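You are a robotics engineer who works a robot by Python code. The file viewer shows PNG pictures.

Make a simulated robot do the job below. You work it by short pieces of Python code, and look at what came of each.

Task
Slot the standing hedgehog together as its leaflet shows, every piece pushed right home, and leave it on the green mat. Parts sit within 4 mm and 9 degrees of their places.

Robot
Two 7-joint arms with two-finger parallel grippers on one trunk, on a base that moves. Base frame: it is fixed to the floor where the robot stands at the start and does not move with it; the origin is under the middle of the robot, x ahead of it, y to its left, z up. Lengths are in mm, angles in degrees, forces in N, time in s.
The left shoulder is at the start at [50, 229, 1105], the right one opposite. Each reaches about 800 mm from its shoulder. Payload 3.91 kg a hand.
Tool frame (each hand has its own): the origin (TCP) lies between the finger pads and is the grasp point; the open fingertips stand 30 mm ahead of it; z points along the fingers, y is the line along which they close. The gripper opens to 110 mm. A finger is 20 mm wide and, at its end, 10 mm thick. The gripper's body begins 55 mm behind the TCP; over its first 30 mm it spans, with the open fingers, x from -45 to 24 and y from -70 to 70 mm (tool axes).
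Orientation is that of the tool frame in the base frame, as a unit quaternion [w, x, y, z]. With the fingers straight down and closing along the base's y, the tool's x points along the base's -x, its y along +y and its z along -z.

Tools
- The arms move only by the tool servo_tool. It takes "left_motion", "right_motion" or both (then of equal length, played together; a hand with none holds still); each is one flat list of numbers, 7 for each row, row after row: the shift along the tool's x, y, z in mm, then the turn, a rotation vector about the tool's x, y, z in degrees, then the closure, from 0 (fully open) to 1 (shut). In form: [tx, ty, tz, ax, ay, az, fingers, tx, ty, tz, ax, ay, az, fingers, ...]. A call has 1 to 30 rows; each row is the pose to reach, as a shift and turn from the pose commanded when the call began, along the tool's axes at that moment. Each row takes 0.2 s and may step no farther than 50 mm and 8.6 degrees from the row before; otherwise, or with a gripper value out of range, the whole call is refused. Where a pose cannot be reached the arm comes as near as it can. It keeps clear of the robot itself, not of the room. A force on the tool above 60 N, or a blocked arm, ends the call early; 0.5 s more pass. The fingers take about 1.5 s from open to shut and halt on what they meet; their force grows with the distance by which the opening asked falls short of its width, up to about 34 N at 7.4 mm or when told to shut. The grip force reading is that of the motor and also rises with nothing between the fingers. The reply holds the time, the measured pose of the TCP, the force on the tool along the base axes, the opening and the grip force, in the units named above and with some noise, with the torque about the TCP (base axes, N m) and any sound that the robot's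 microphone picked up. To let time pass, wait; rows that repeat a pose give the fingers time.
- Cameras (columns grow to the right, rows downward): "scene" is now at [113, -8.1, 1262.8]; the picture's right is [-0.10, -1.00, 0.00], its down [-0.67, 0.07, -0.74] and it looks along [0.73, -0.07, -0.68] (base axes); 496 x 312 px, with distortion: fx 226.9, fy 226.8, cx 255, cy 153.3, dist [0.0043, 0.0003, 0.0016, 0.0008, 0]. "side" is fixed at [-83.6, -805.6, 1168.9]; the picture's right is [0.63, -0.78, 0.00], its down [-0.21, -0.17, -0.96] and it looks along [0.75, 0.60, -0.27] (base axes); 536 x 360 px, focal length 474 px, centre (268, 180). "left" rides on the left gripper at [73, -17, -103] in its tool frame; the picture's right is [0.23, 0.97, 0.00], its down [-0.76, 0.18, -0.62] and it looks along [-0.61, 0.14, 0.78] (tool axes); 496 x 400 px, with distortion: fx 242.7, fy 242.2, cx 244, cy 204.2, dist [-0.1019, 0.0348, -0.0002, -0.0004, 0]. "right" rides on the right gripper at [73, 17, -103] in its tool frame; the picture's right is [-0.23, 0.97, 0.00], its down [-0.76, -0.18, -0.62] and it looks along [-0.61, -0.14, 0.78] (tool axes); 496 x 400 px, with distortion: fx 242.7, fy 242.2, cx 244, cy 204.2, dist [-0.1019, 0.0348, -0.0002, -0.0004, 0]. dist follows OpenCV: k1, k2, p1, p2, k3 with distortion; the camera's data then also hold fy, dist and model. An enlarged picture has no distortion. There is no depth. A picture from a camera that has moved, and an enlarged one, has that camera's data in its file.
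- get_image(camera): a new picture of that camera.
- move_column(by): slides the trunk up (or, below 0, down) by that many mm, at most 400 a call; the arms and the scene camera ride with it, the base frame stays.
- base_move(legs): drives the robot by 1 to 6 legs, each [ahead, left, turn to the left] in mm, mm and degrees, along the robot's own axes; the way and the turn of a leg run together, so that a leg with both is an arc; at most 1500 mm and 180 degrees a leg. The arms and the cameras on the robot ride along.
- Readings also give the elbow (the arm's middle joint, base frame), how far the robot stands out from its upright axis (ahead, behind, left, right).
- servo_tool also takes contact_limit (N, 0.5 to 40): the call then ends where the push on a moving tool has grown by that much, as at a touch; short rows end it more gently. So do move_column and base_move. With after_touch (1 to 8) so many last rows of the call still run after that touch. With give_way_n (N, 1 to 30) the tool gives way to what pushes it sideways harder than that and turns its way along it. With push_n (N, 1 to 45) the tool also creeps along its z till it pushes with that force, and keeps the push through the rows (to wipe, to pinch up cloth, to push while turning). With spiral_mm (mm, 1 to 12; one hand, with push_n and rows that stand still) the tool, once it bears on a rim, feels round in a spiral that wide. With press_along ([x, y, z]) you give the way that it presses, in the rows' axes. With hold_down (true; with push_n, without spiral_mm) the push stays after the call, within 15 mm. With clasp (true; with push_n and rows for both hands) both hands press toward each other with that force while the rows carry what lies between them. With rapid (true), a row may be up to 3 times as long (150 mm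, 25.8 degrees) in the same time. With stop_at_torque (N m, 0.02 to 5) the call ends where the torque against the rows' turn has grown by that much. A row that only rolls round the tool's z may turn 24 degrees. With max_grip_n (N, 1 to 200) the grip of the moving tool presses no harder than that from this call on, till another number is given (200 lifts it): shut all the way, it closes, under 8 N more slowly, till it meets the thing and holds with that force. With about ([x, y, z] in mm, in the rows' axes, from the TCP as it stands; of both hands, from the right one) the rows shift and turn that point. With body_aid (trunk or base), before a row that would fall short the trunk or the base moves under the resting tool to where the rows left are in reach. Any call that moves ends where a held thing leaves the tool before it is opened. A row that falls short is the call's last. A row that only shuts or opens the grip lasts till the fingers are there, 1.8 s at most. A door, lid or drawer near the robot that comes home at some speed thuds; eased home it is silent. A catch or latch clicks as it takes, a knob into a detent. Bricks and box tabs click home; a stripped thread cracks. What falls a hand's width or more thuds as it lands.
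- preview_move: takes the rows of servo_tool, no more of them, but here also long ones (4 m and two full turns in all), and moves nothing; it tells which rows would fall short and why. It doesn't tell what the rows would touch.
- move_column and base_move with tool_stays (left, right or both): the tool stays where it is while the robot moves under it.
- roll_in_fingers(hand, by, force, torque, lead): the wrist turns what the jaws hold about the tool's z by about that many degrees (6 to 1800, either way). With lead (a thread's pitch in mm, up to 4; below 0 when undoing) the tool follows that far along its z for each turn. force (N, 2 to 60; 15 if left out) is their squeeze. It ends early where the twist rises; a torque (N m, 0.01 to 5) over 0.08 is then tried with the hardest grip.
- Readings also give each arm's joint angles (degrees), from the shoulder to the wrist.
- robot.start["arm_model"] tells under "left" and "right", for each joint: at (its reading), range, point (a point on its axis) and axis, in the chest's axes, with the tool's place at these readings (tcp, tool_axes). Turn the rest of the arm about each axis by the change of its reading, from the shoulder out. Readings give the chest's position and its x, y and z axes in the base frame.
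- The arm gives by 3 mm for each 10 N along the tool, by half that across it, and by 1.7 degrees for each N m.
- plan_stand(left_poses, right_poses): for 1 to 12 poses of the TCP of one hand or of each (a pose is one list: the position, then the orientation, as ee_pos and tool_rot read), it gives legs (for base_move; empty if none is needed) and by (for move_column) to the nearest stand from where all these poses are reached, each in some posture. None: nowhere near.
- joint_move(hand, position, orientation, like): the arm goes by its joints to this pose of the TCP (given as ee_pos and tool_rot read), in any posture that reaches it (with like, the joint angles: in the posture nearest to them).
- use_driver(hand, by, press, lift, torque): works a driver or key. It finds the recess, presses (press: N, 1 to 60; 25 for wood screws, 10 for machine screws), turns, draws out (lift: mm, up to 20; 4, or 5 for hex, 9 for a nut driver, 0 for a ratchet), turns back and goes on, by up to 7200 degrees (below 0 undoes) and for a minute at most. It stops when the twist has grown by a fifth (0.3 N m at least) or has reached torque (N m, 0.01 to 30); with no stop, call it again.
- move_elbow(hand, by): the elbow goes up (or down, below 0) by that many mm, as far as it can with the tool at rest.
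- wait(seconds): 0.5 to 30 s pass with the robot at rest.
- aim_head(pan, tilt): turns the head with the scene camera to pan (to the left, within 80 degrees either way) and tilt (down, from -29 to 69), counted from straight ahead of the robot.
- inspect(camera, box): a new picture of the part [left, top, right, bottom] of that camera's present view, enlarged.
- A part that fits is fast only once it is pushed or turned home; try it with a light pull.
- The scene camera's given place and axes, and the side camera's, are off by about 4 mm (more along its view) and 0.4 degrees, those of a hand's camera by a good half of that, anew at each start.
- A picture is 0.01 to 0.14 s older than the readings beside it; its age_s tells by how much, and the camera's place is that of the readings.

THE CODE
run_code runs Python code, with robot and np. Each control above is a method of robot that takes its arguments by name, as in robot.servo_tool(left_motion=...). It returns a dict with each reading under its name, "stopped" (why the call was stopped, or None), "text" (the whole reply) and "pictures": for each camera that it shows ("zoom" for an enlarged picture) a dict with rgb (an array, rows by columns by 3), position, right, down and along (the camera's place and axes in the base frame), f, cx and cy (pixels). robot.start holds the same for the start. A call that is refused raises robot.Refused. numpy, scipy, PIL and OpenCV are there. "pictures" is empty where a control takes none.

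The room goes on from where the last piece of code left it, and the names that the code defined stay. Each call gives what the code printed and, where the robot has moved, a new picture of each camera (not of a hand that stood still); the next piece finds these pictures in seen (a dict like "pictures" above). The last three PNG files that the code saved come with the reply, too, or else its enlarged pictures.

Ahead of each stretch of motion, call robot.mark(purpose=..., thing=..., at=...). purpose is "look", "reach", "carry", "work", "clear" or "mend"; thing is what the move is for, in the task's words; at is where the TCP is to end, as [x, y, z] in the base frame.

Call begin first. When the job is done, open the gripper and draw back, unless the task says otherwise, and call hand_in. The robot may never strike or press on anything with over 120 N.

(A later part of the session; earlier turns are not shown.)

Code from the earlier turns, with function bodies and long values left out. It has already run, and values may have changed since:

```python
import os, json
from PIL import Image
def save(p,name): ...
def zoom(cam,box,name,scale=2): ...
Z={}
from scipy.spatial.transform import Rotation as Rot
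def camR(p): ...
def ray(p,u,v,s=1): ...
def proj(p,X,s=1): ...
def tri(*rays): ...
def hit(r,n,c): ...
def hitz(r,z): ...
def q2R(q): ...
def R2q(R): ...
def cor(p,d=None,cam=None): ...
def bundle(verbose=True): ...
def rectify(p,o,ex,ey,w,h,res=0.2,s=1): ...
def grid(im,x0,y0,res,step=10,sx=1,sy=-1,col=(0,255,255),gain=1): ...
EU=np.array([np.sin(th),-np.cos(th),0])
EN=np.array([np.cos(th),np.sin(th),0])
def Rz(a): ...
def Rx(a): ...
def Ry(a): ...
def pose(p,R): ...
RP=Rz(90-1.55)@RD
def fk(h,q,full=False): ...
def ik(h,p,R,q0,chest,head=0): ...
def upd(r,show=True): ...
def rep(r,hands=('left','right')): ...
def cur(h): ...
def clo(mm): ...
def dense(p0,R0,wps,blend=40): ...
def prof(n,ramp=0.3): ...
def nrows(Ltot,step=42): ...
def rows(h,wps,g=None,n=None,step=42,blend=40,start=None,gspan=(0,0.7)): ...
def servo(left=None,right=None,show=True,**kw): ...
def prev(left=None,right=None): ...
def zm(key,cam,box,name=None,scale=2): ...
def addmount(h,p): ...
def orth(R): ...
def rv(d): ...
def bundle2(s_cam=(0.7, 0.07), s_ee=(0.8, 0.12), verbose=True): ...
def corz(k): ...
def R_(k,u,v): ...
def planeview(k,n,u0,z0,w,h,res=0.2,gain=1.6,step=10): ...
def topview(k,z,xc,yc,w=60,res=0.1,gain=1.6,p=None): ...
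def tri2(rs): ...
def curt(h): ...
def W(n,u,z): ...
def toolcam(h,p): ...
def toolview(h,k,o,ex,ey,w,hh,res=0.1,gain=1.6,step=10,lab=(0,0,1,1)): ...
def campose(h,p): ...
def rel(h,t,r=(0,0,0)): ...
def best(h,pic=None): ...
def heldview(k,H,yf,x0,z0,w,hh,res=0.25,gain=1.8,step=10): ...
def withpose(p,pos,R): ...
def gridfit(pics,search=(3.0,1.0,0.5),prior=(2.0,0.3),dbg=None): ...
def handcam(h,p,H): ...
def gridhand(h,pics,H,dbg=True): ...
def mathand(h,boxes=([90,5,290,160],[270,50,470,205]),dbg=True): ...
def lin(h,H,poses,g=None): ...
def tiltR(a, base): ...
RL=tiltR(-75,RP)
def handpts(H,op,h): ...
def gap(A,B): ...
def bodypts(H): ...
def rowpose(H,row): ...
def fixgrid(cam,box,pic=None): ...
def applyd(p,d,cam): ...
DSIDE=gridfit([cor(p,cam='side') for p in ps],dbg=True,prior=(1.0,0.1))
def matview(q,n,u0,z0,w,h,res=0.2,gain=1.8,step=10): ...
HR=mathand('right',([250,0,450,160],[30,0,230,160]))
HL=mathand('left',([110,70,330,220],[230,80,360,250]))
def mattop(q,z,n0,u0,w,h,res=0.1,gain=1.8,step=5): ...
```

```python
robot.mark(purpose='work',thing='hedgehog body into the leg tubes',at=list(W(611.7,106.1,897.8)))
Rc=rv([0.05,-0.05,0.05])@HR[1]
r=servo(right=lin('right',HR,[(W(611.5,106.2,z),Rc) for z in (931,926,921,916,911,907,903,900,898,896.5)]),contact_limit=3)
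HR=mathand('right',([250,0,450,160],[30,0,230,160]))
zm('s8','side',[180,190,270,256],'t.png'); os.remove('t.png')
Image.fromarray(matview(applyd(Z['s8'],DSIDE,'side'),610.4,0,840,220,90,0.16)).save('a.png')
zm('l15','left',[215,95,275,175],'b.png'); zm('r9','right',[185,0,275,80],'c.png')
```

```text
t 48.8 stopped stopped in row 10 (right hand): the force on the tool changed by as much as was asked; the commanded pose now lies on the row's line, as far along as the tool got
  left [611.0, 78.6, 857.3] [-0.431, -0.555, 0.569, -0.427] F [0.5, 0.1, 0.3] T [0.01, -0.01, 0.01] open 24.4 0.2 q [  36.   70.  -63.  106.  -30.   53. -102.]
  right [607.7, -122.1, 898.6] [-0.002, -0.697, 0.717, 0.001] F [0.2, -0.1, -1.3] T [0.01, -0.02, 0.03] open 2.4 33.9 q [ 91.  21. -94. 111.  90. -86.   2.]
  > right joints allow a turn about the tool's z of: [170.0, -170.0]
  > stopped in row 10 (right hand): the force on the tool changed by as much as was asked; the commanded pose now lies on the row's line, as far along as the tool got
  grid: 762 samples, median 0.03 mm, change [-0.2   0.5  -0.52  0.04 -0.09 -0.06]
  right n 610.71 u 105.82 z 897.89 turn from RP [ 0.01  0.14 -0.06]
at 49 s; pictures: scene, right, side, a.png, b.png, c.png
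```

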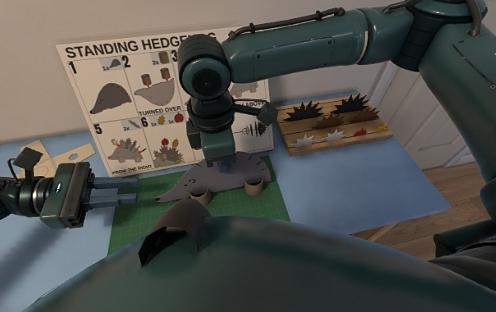

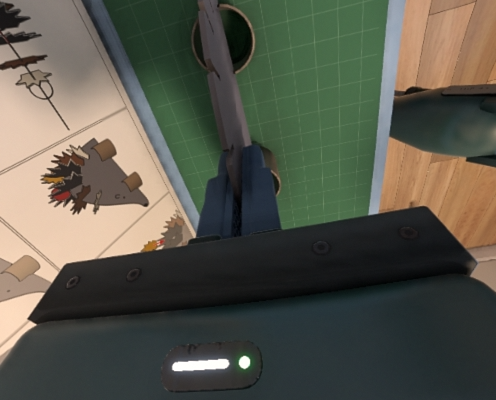

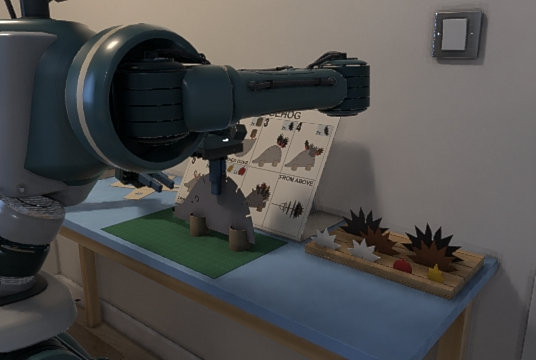

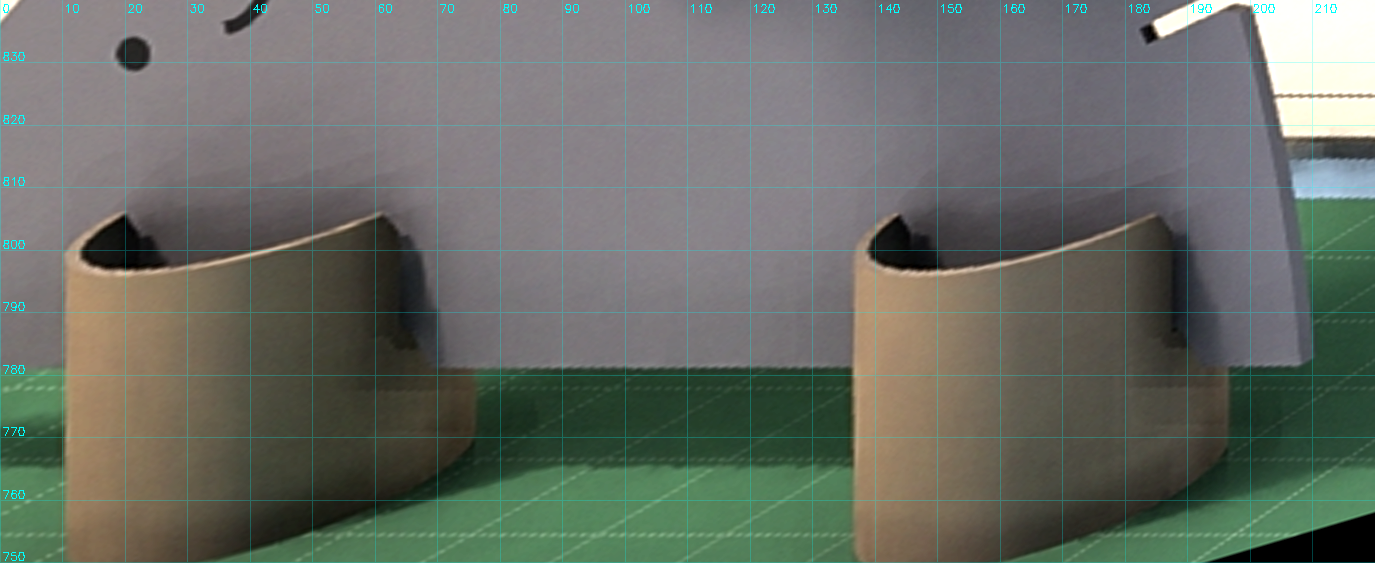

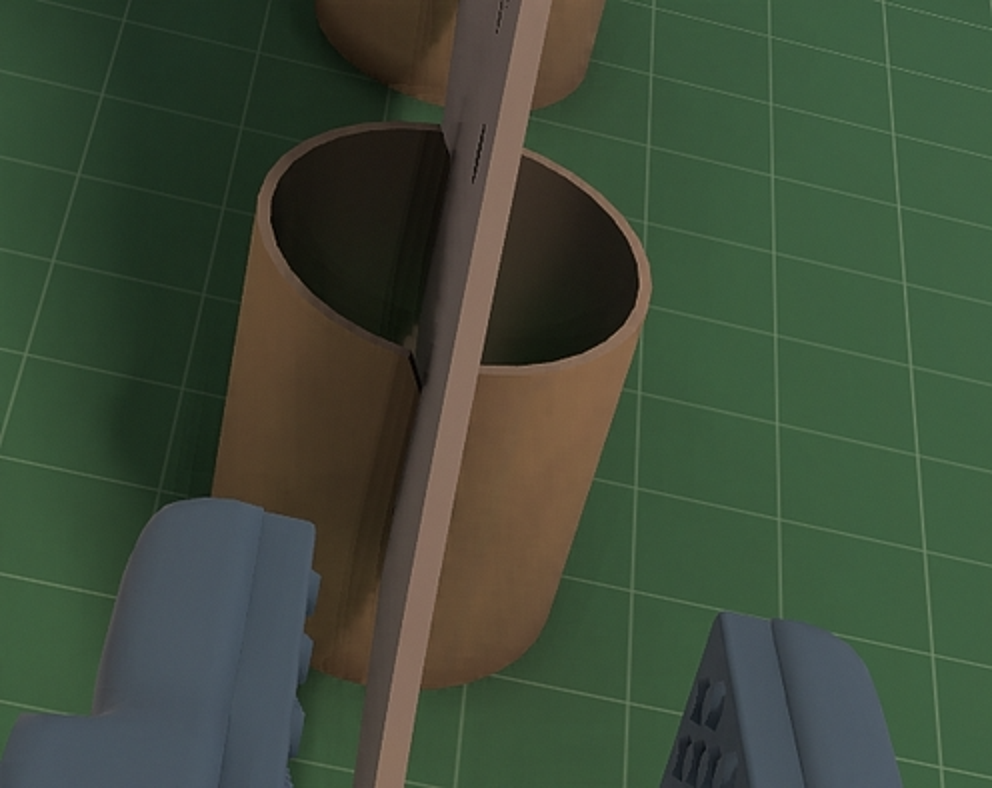

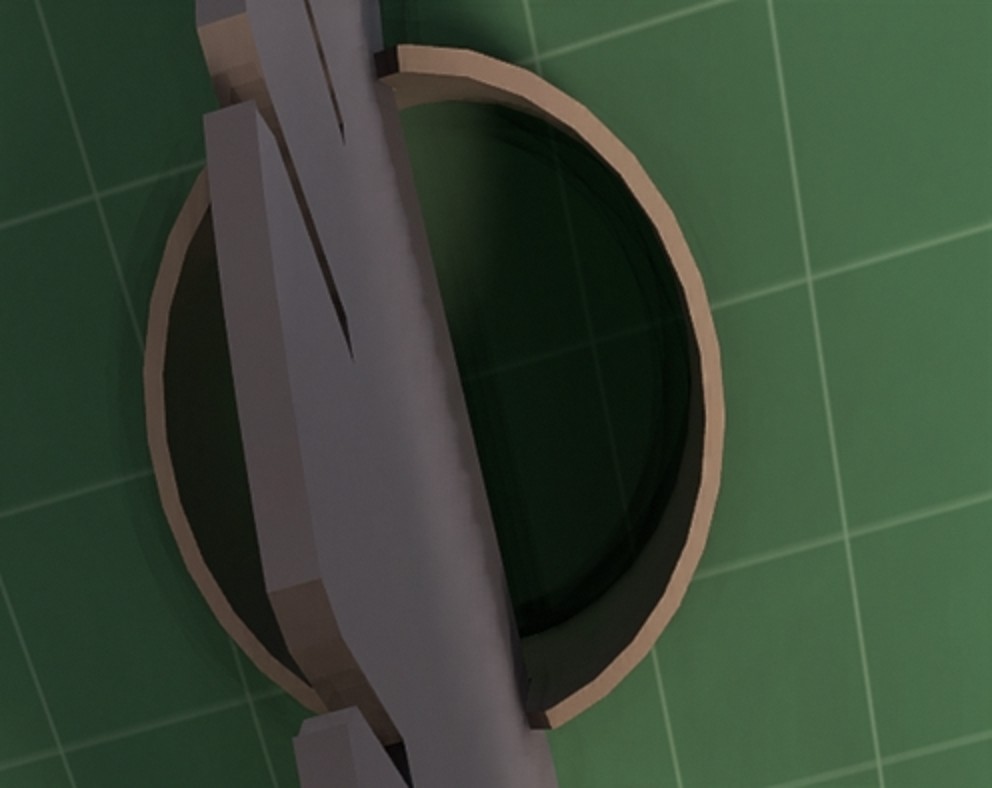

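```python
r=servo(right=[[0,0,z,0,0,0,1] for z in (-1,-2.5,-4)])
HR=mathand('right',([250,0,450,160],[30,0,230,160]))
zm('s8','side',[180,190,270,256],'t.png'); os.remove('t.png')
Image.fromarray(matview(applyd(Z['s8'],DSIDE,'side'),609.3,0,840,220,90,0.16)).save('a.png')
```

```text
t 49.6 stopped None
  left [611.0, 78.6, 857.3] [-0.432, -0.555, 0.569, -0.426] F [0.1, -0.4, -0.4] T [0.02, 0.01, -0.01] open 24.4 0.1 q [  36.   70.  -63.  106.  -30.   53. -102.]
  right [606.8, -122.2, 902.4] [-0.002, -0.697, 0.717, 0.001] F [-0.4, -0.3, -1.0] T [0.01, -0.03, 0.0] open 2.4 33.7 q [ 92.  21. -94. 111.  90. -87.   2.]
  > right joints allow a turn about the tool's z of: [170.0, -170.0]
  grid: 773 samples, median 0.03 mm, change [-0.4   0.28 -0.18 -0.02 -0.08 -0.11]
  right n 610.48 u 105.90 z 902.11 turn from RP [-0.07  0.17 -0.06]
at 50 s; pictures: scene, right, side, a.png
```

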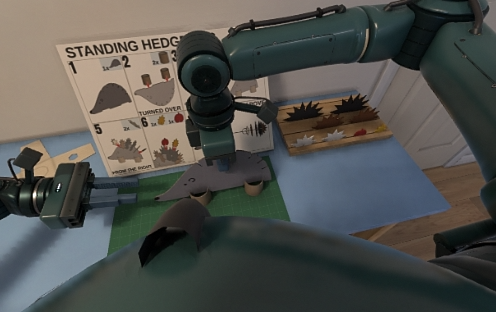

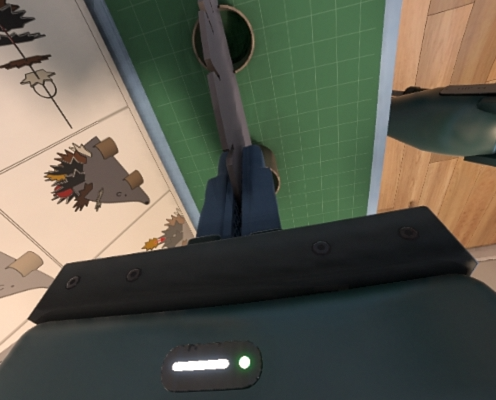

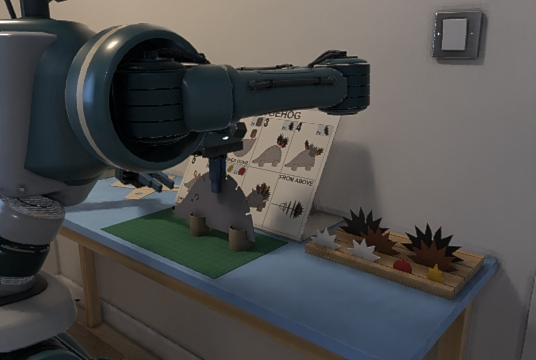

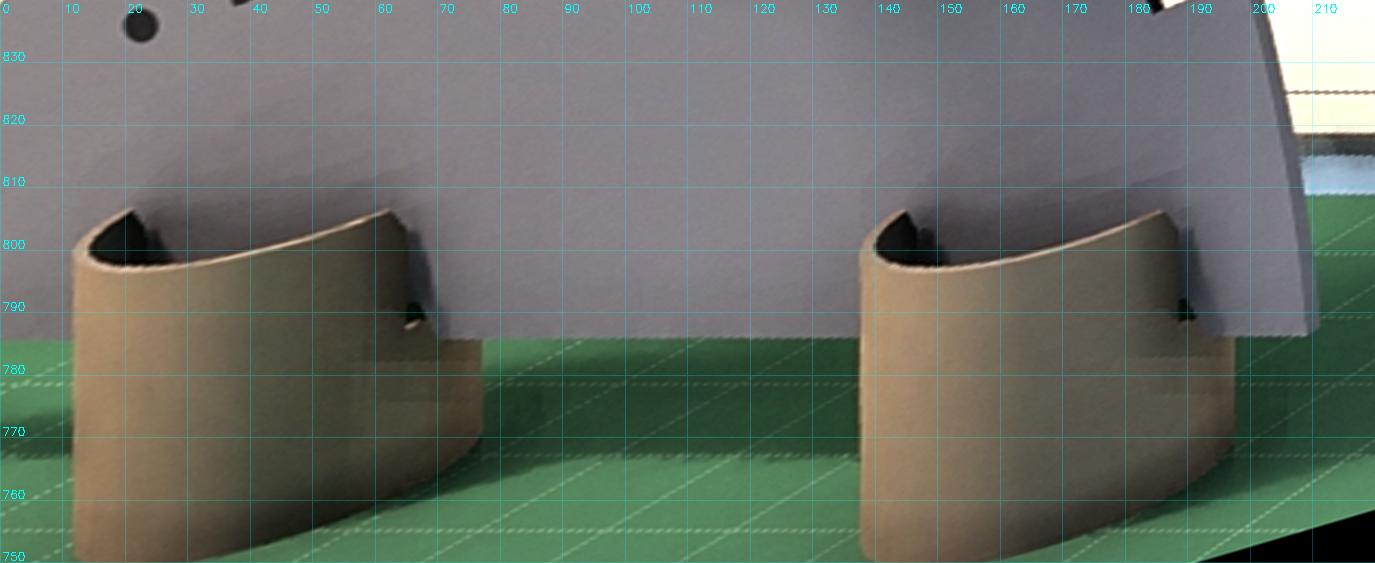

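```python
robot.mark(purpose='mend',thing='hedgehog body into the leg tubes',at=list(W(610.5,105.9,947)))
r=servo(right=[[0,0,z,0,0,0,1] for z in (-5,-16,-29,-40,-45)],show=False)
HR=mathand('right',([250,0,450,160],[30,0,230,160]))
zm('l14','left',[200,45,290,175],'t.png'); zm('r8','right',[175,0,295,90],'t.png'); os.remove('t.png')
HL=mathand('left',([110,70,330,220],[230,80,360,250]))
Image.fromarray(np.hstack([mattop(handcam('left',Z['l14'],HL),807.3,640,15,60,60),mattop(handcam('right',Z['r8'],HR),807.3,640,138,60,60)])).save('a.png')
```

```text
grid: 873 samples, median 0.04 mm, change [ 0.11  0.93  0.66 -0.04 -0.04 -0.13]
  right n 610.83 u 106.08 z 947.58 turn from RP [-0.07  0.14 -0.06]
  grid: 2218 samples, median 0.06 mm, change [ 0.58  0.24 -0.36 -0.08 -0.08 -0.2 ]
  left n 609.24 u -95.57 z 856.59 turn from RP [-74.72   1.53  -0.06]
at 51 s; pictures: scene, right, side, a.png
```

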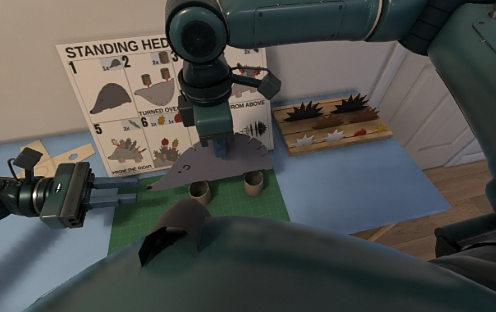

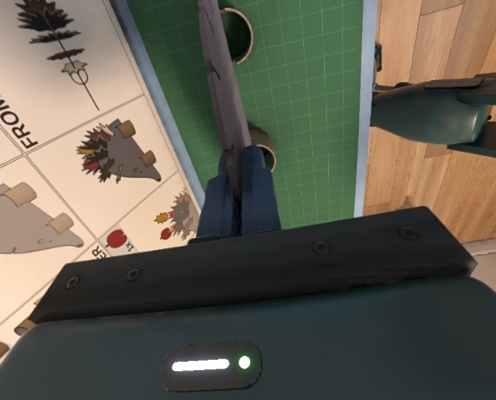

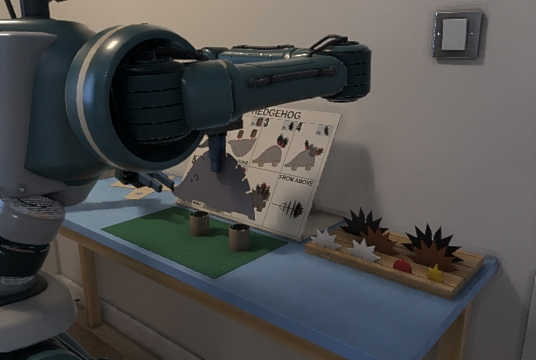

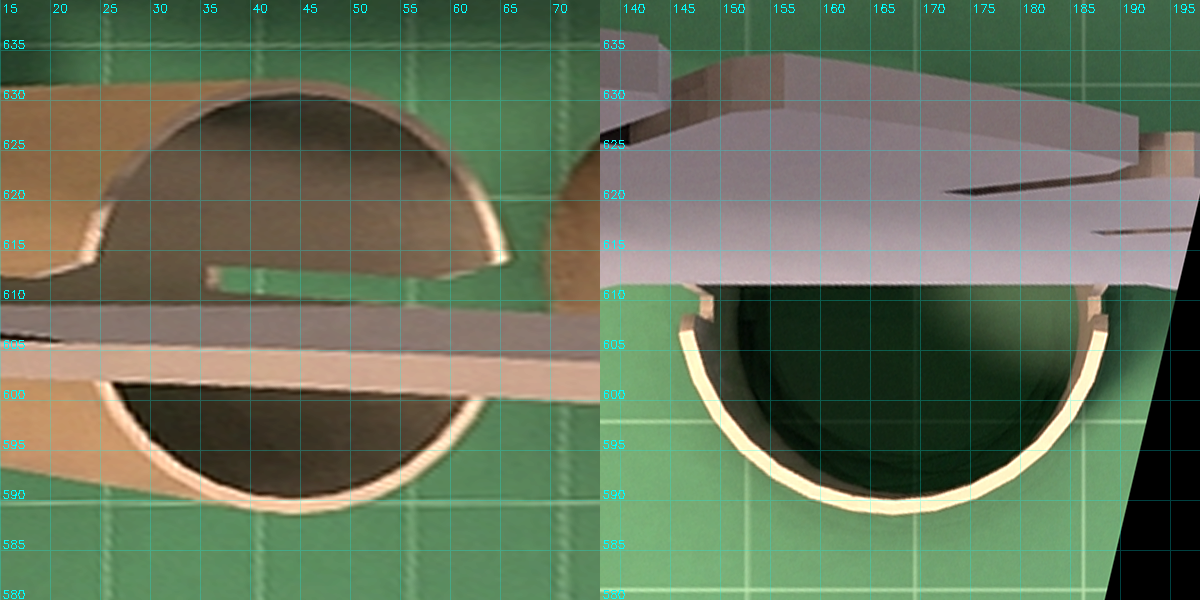

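```python
robot.mark(purpose='work',thing='hedgehog body into the leg tubes',at=list(W(610.5,106.0,897.6)))
r=servo(right=[[0,0,z,0,0,0,1] for z in (7,17,26,33,39,45,50)],contact_limit=12)
if cur('right')[0][2]<902:
    r=servo(right=[[0,0,0,0,0,0,1]]*7,push_n=42)
HR=mathand('right',([250,0,450,160],[30,0,230,160]))
```

```text
t 53.3 stopped None
  left [611.0, 78.6, 857.4] [-0.432, -0.555, 0.569, -0.426] F [0.1, -0.8, 0.5] T [0.0, -0.01, 0.01] open 24.4 0.0 q [  36.   70.  -63.  106.  -30.   53. -102.]
  right [606.8, -120.5, 897.9] [-0.002, -0.697, 0.717, 0.001] F [0.2, 0.0, 1.5] T [0.04, 0.02, -0.02] open 2.4 34.3 q [ 90.  21. -93. 111.  90. -87.   1.]
  > right joints allow a turn about the tool's z of: [170.0, -170.0]
t 55.1 stopped None
  left [609.2, 78.8, 857.5] [-0.43, -0.555, 0.57, -0.427] F [0.2, -0.1, -0.1] T [0.0, 0.01, 0.0] open 24.4 0.0 q [  36.   69.  -63.  106.  -30.   53. -102.]
  right [607.7, -121.0, 894.8] [0.002, -0.697, 0.717, 0.001] F [-1.9, -6.1, 39.3] T [-0.03, 0.28, 0.02] open 2.3 34.1 q [ 90.  21. -93. 110.  89. -87.   1.]
  > left_mean force: [0.04, -0.08, 0.13]
  > right_mean force: [-2.09, -4.99, 31.82]
  > right joints allow a turn about the tool's z of: [170.0, -170.0]
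  grid: 744 samples, median 0.03 mm, change [-0.7   0.24 -0.76 -0.02 -0.05 -0.  ]
  right n 610.95 u 105.41 z 894.79 turn from RP [ 0.28 -0.07 -0.05]
at 55 s; pictures: scene, right, side, 170_zoom.png, 171_zoom.png
```

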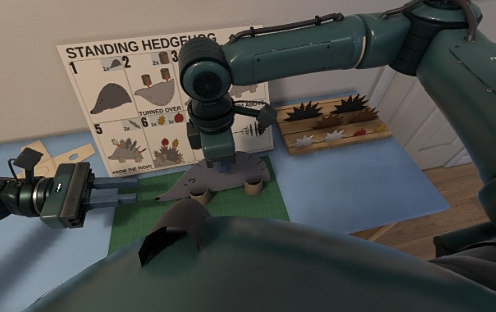

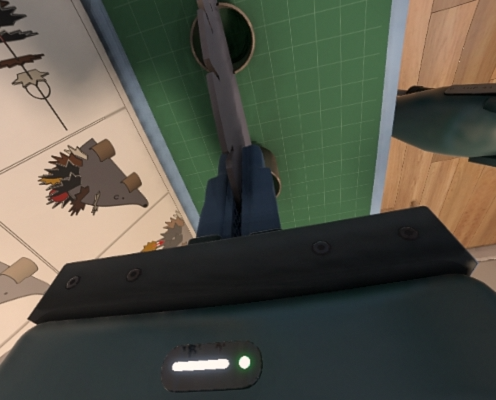

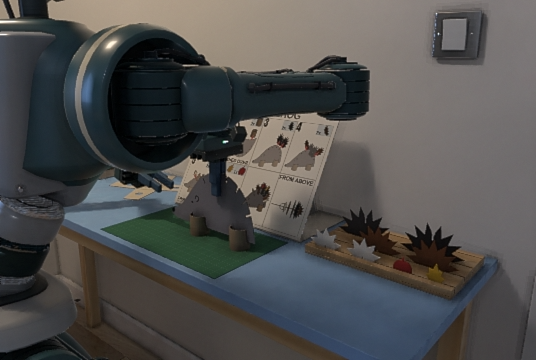

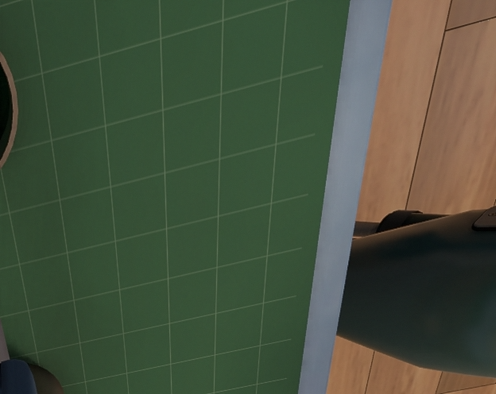

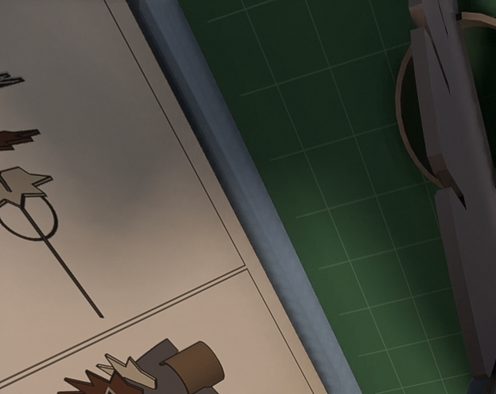

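```python
zm('s8','side',[180,190,270,256],'t.png')
A=matview(applyd(Z['s8'],DSIDE,'side'),609.1,0,840,220,90,0.16)
r=servo(right=[[0,0,z,0,0,0,1] for z in (-7,-14,-18,-21)])
HR=mathand('right',([250,0,450,160],[30,0,230,160]))
zm('s8','side',[180,190,270,256],'t.png'); os.remove('t.png')
Image.fromarray(np.vstack([A,matview(applyd(Z['s8'],DSIDE,'side'),609.1,0,840,220,90,0.16)])).save('a.png')
```

```text
t 56.3 stopped None
  left [611.6, 78.8, 857.4] [-0.431, -0.555, 0.569, -0.427] F [-0.2, -0.4, 0.1] T [0.0, 0.02, -0.02] open 24.4 0.1 q [  36.   70.  -63.  106.  -30.   53. -101.]
  right [606.8, -121.0, 900.4] [-0.001, -0.698, 0.716, 0.001] F [-0.9, -0.2, -0.1] T [-0.04, -0.01, 0.0] open 2.4 33.8 q [ 90.  21. -93. 111.  90. -88.   1.]
  > right joints allow a turn about the tool's z of: [170.0, -170.0]
  grid: 756 samples, median 0.03 mm, change [-0.32  0.24 -0.78  0.03 -0.09 -0.15]
  right n 610.91 u 105.47 z 899.18 turn from RP [-0.05  0.16 -0.06]
at 56 s; pictures: scene, right, side, a.png
```

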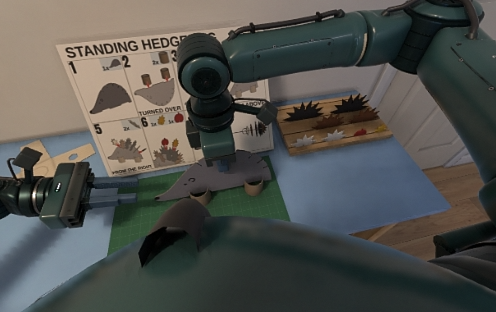

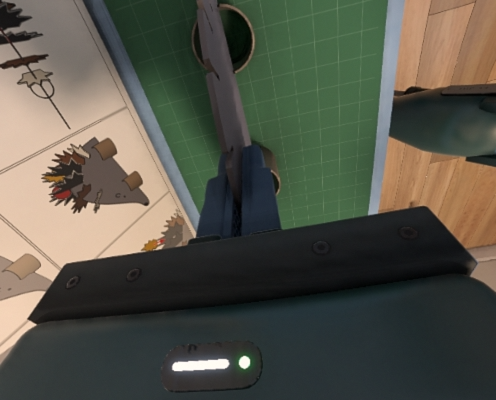

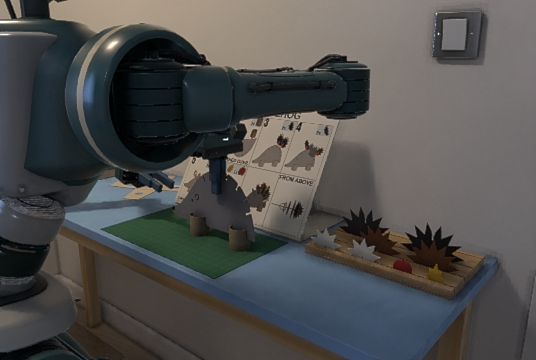

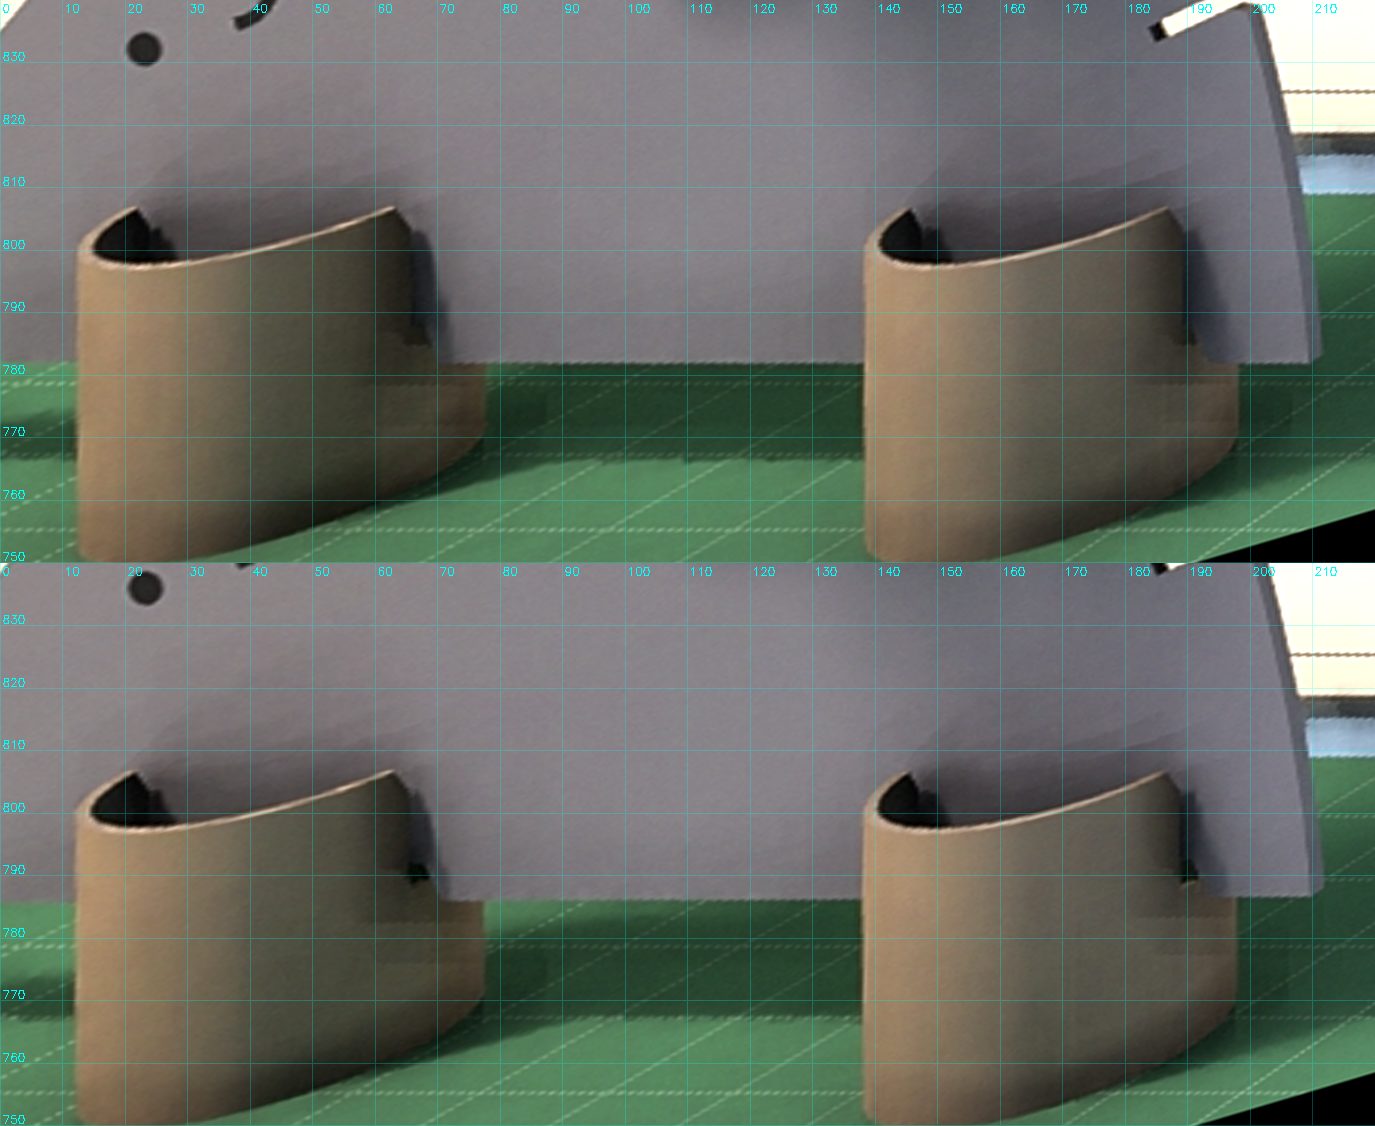

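```python
HL=mathand('left',([110,70,330,220],[230,80,360,250]))
pHold=W(610.8,30,823)-30*RL[:,2]
robot.mark(purpose='reach',thing='hedgehog body (left steadies the head, right seats it)',at=list(pHold))
n=7
ml=rows('left',[(pHold-60*RL[:,2],RL),(pHold,RL)],n=n,start=HL,g=clo(16),gspan=(0.4,1))
mr=np.array([[0,0,z,0,0,0,1] for z in (1,2.5,4,5.2,6.2,7,7.5)])
r=servo(ml,mr)
def lefthand(dbg=False):
    ps=[robot.inspect(camera='left',box=b)['pictures']['zoom'] for b in ([90,40,250,200],[240,50,380,240])]
    H=gridhand('left',ps,best('left',ps[0]),dbg); print('  left n %.2f u %.2f z %.2f'%(H[0]@EN,H[0]@EU,H[0][2]),'turn from RL',np.degrees(Rot.from_matrix(H[1]@RL.T).as_rotvec())); return H
HL=lefthand(True); print(pHold@EN,pHold@EU,pHold[2])
HR=mathand('right',([250,0,450,160],[30,0,230,160]))
zm('l16','left',[180,0,330,230],'a.png'); zm('s9','side',[140,150,270,265],'b.png')
```

```text
grid: 2193 samples, median 0.06 mm, change [ 0.43  0.21  0.08 -0.09  0.   -0.23]
  left n 609.29 u -95.63 z 857.25 turn from RP [-74.71   1.51  -0.08]
t 58.2 stopped None
  left [609.7, -17.1, 831.0] [-0.434, -0.556, 0.568, -0.424] F [0.6, -0.5, -0.2] T [0.0, 0.03, -0.02] open 16.5 0.1 q [ 38.  56. -68. 107. -41.  40. -92.]
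  right [608.3, -123.0, 894.7] [0.0, -0.697, 0.717, 0.002] F [-0.1, -2.8, 8.5] T [0.14, 0.07, -0.02] open 2.4 33.9 q [ 90.  21. -93. 111.  89. -87.   1.]
  > left joints allow a turn about the tool's z of: [90.0, -330.0]
  > right joints allow a turn about the tool's z of: [170.0, -170.0]
  grid: 1041 samples, median 0.05 mm, change [ 0.77 -0.13  0.45 -0.12 -0.05 -0.28]
  left n 610.79 u 0.98 z 830.33 turn from RL [0.24 0.07 0.  ]
610.8 1.0222252113279495 830.7645713530757
  grid: 746 samples, median 0.03 mm, change [-0.52 -0.02  0.18  0.09 -0.1  -0.07]
  right n 611.53 u 106.08 z 894.80 turn from RP [ 0.29  0.1  -0.05]
at 58 s; pictures: scene, right, left, side, a.png, b.png
```

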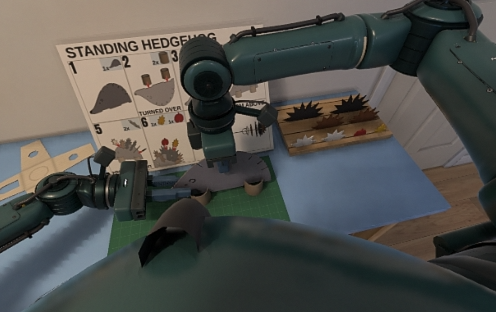

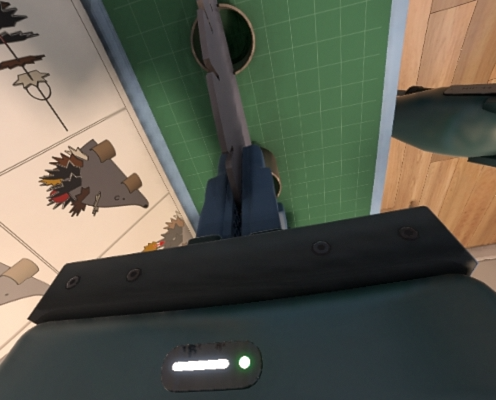

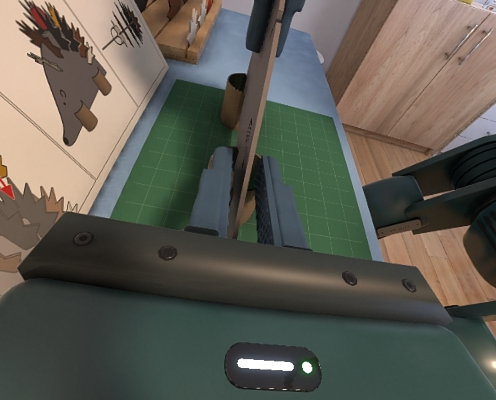

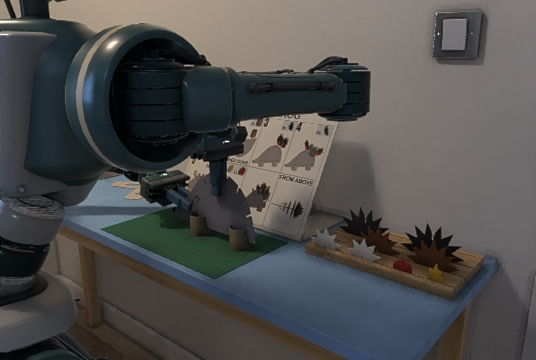

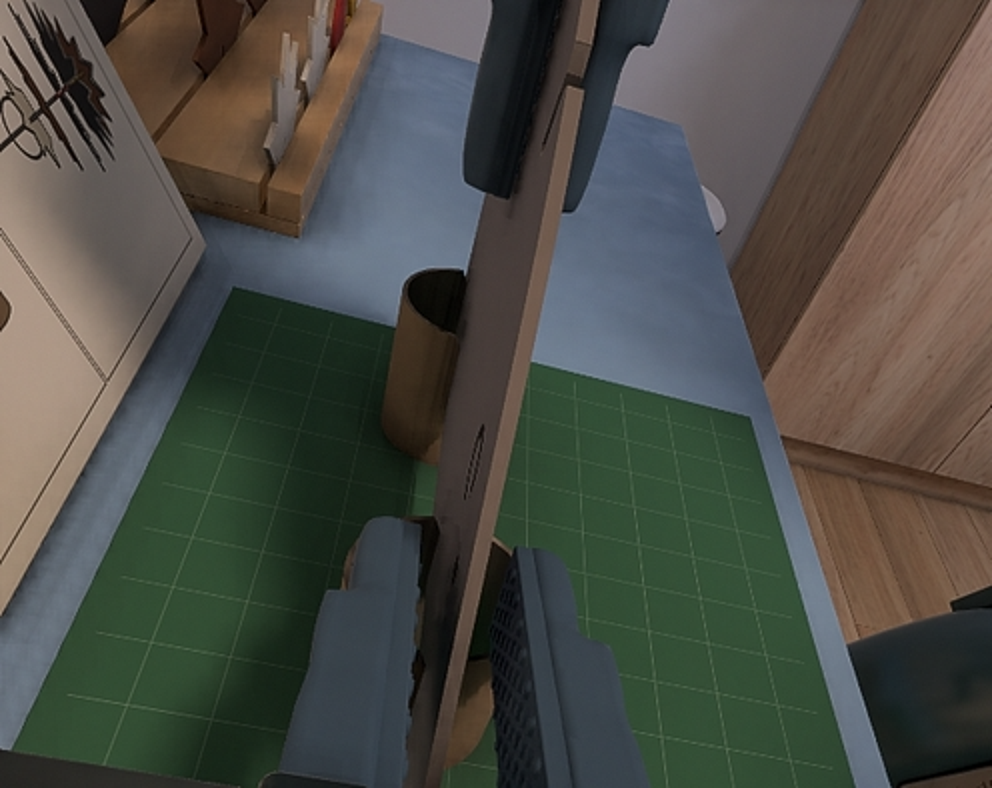

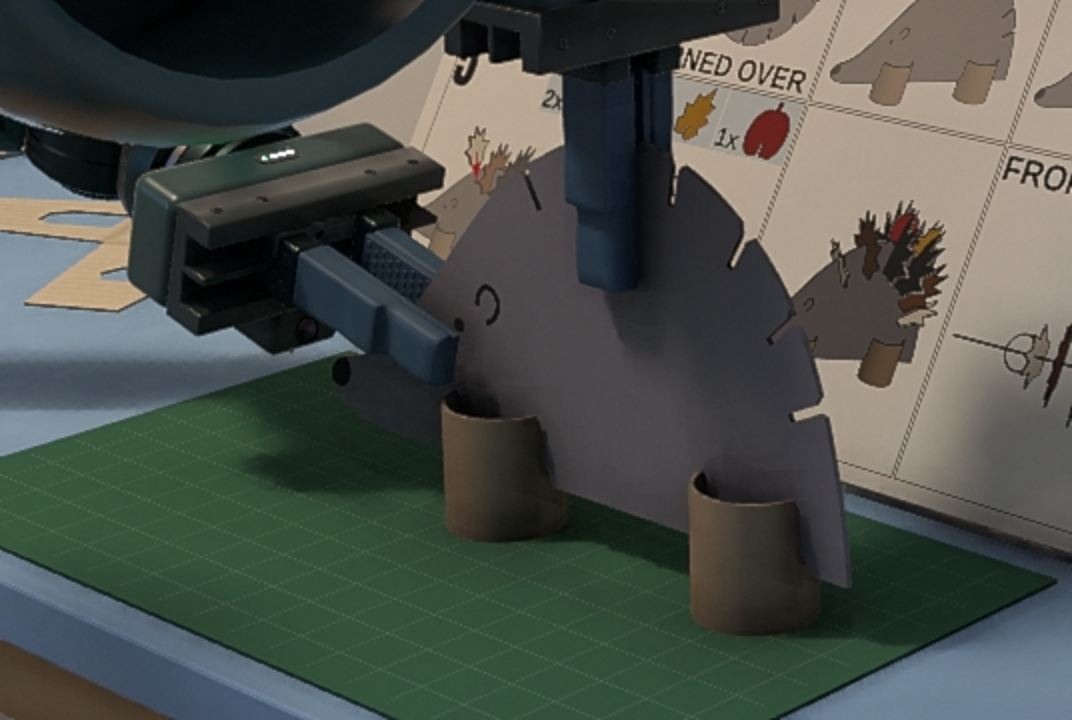

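```python
robot.mark(purpose='reach',thing='hedgehog body (left steadies the head)',at=list(pHold))
r=servo(left=[[0,0,0,0,0,0,clo(8)],[0,0,0,0,0,0,1]],right=[[0,0,-2,0,0,0,1],[0,0,-2.8,0,0,0,1]])
zm('s10','side',[305,200,400,265],'t.png'); zm('s11','side',[385,218,475,290],'t.png'); os.remove('t.png')
for k in ('s10','s11'): Z[k]['st']=0
Image.fromarray(np.vstack([planeview('s10',794.5,280,850,155,80,0.125,2.6),planeview('s11',794.5,425,850,155,80,0.125,2.6)])).save('a.png')
Image.fromarray(np.vstack([planeview('s10',746.6,335,840,155,70,0.125,2.0),planeview('s11',746.6,445,840,155,70,0.125,2.0)])).save('b.png')
Image.fromarray(np.vstack([planeview('s10',698.4,280,830,170,60,0.125,1.4),planeview('s11',698.4,450,830,170,60,0.125,1.8)])).save('c.png')
```

```text
t 58.9 stopped None
  left [609.9, -17.1, 831.1] [-0.434, -0.556, 0.568, -0.424] F [1.1, 0.1, 0.5] T [0.04, 0.02, -0.02] open 2.1 34.1 q [ 38.  56. -68. 107. -41.  40. -92.]
  right [608.1, -122.8, 894.8] [0.0, -0.698, 0.716, 0.002] F [-0.6, 0.3, 2.9] T [0.11, -0.01, 0.09] open 2.4 33.9 q [ 90.  21. -93. 111.  89. -87.   1.]
  > left joints allow a turn about the tool's z of: [90.0, -330.0]
  > right joints allow a turn about the tool's z of: [170.0, -170.0]
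at 59 s; pictures: scene, left, side, a.png, b.png, c.png
```

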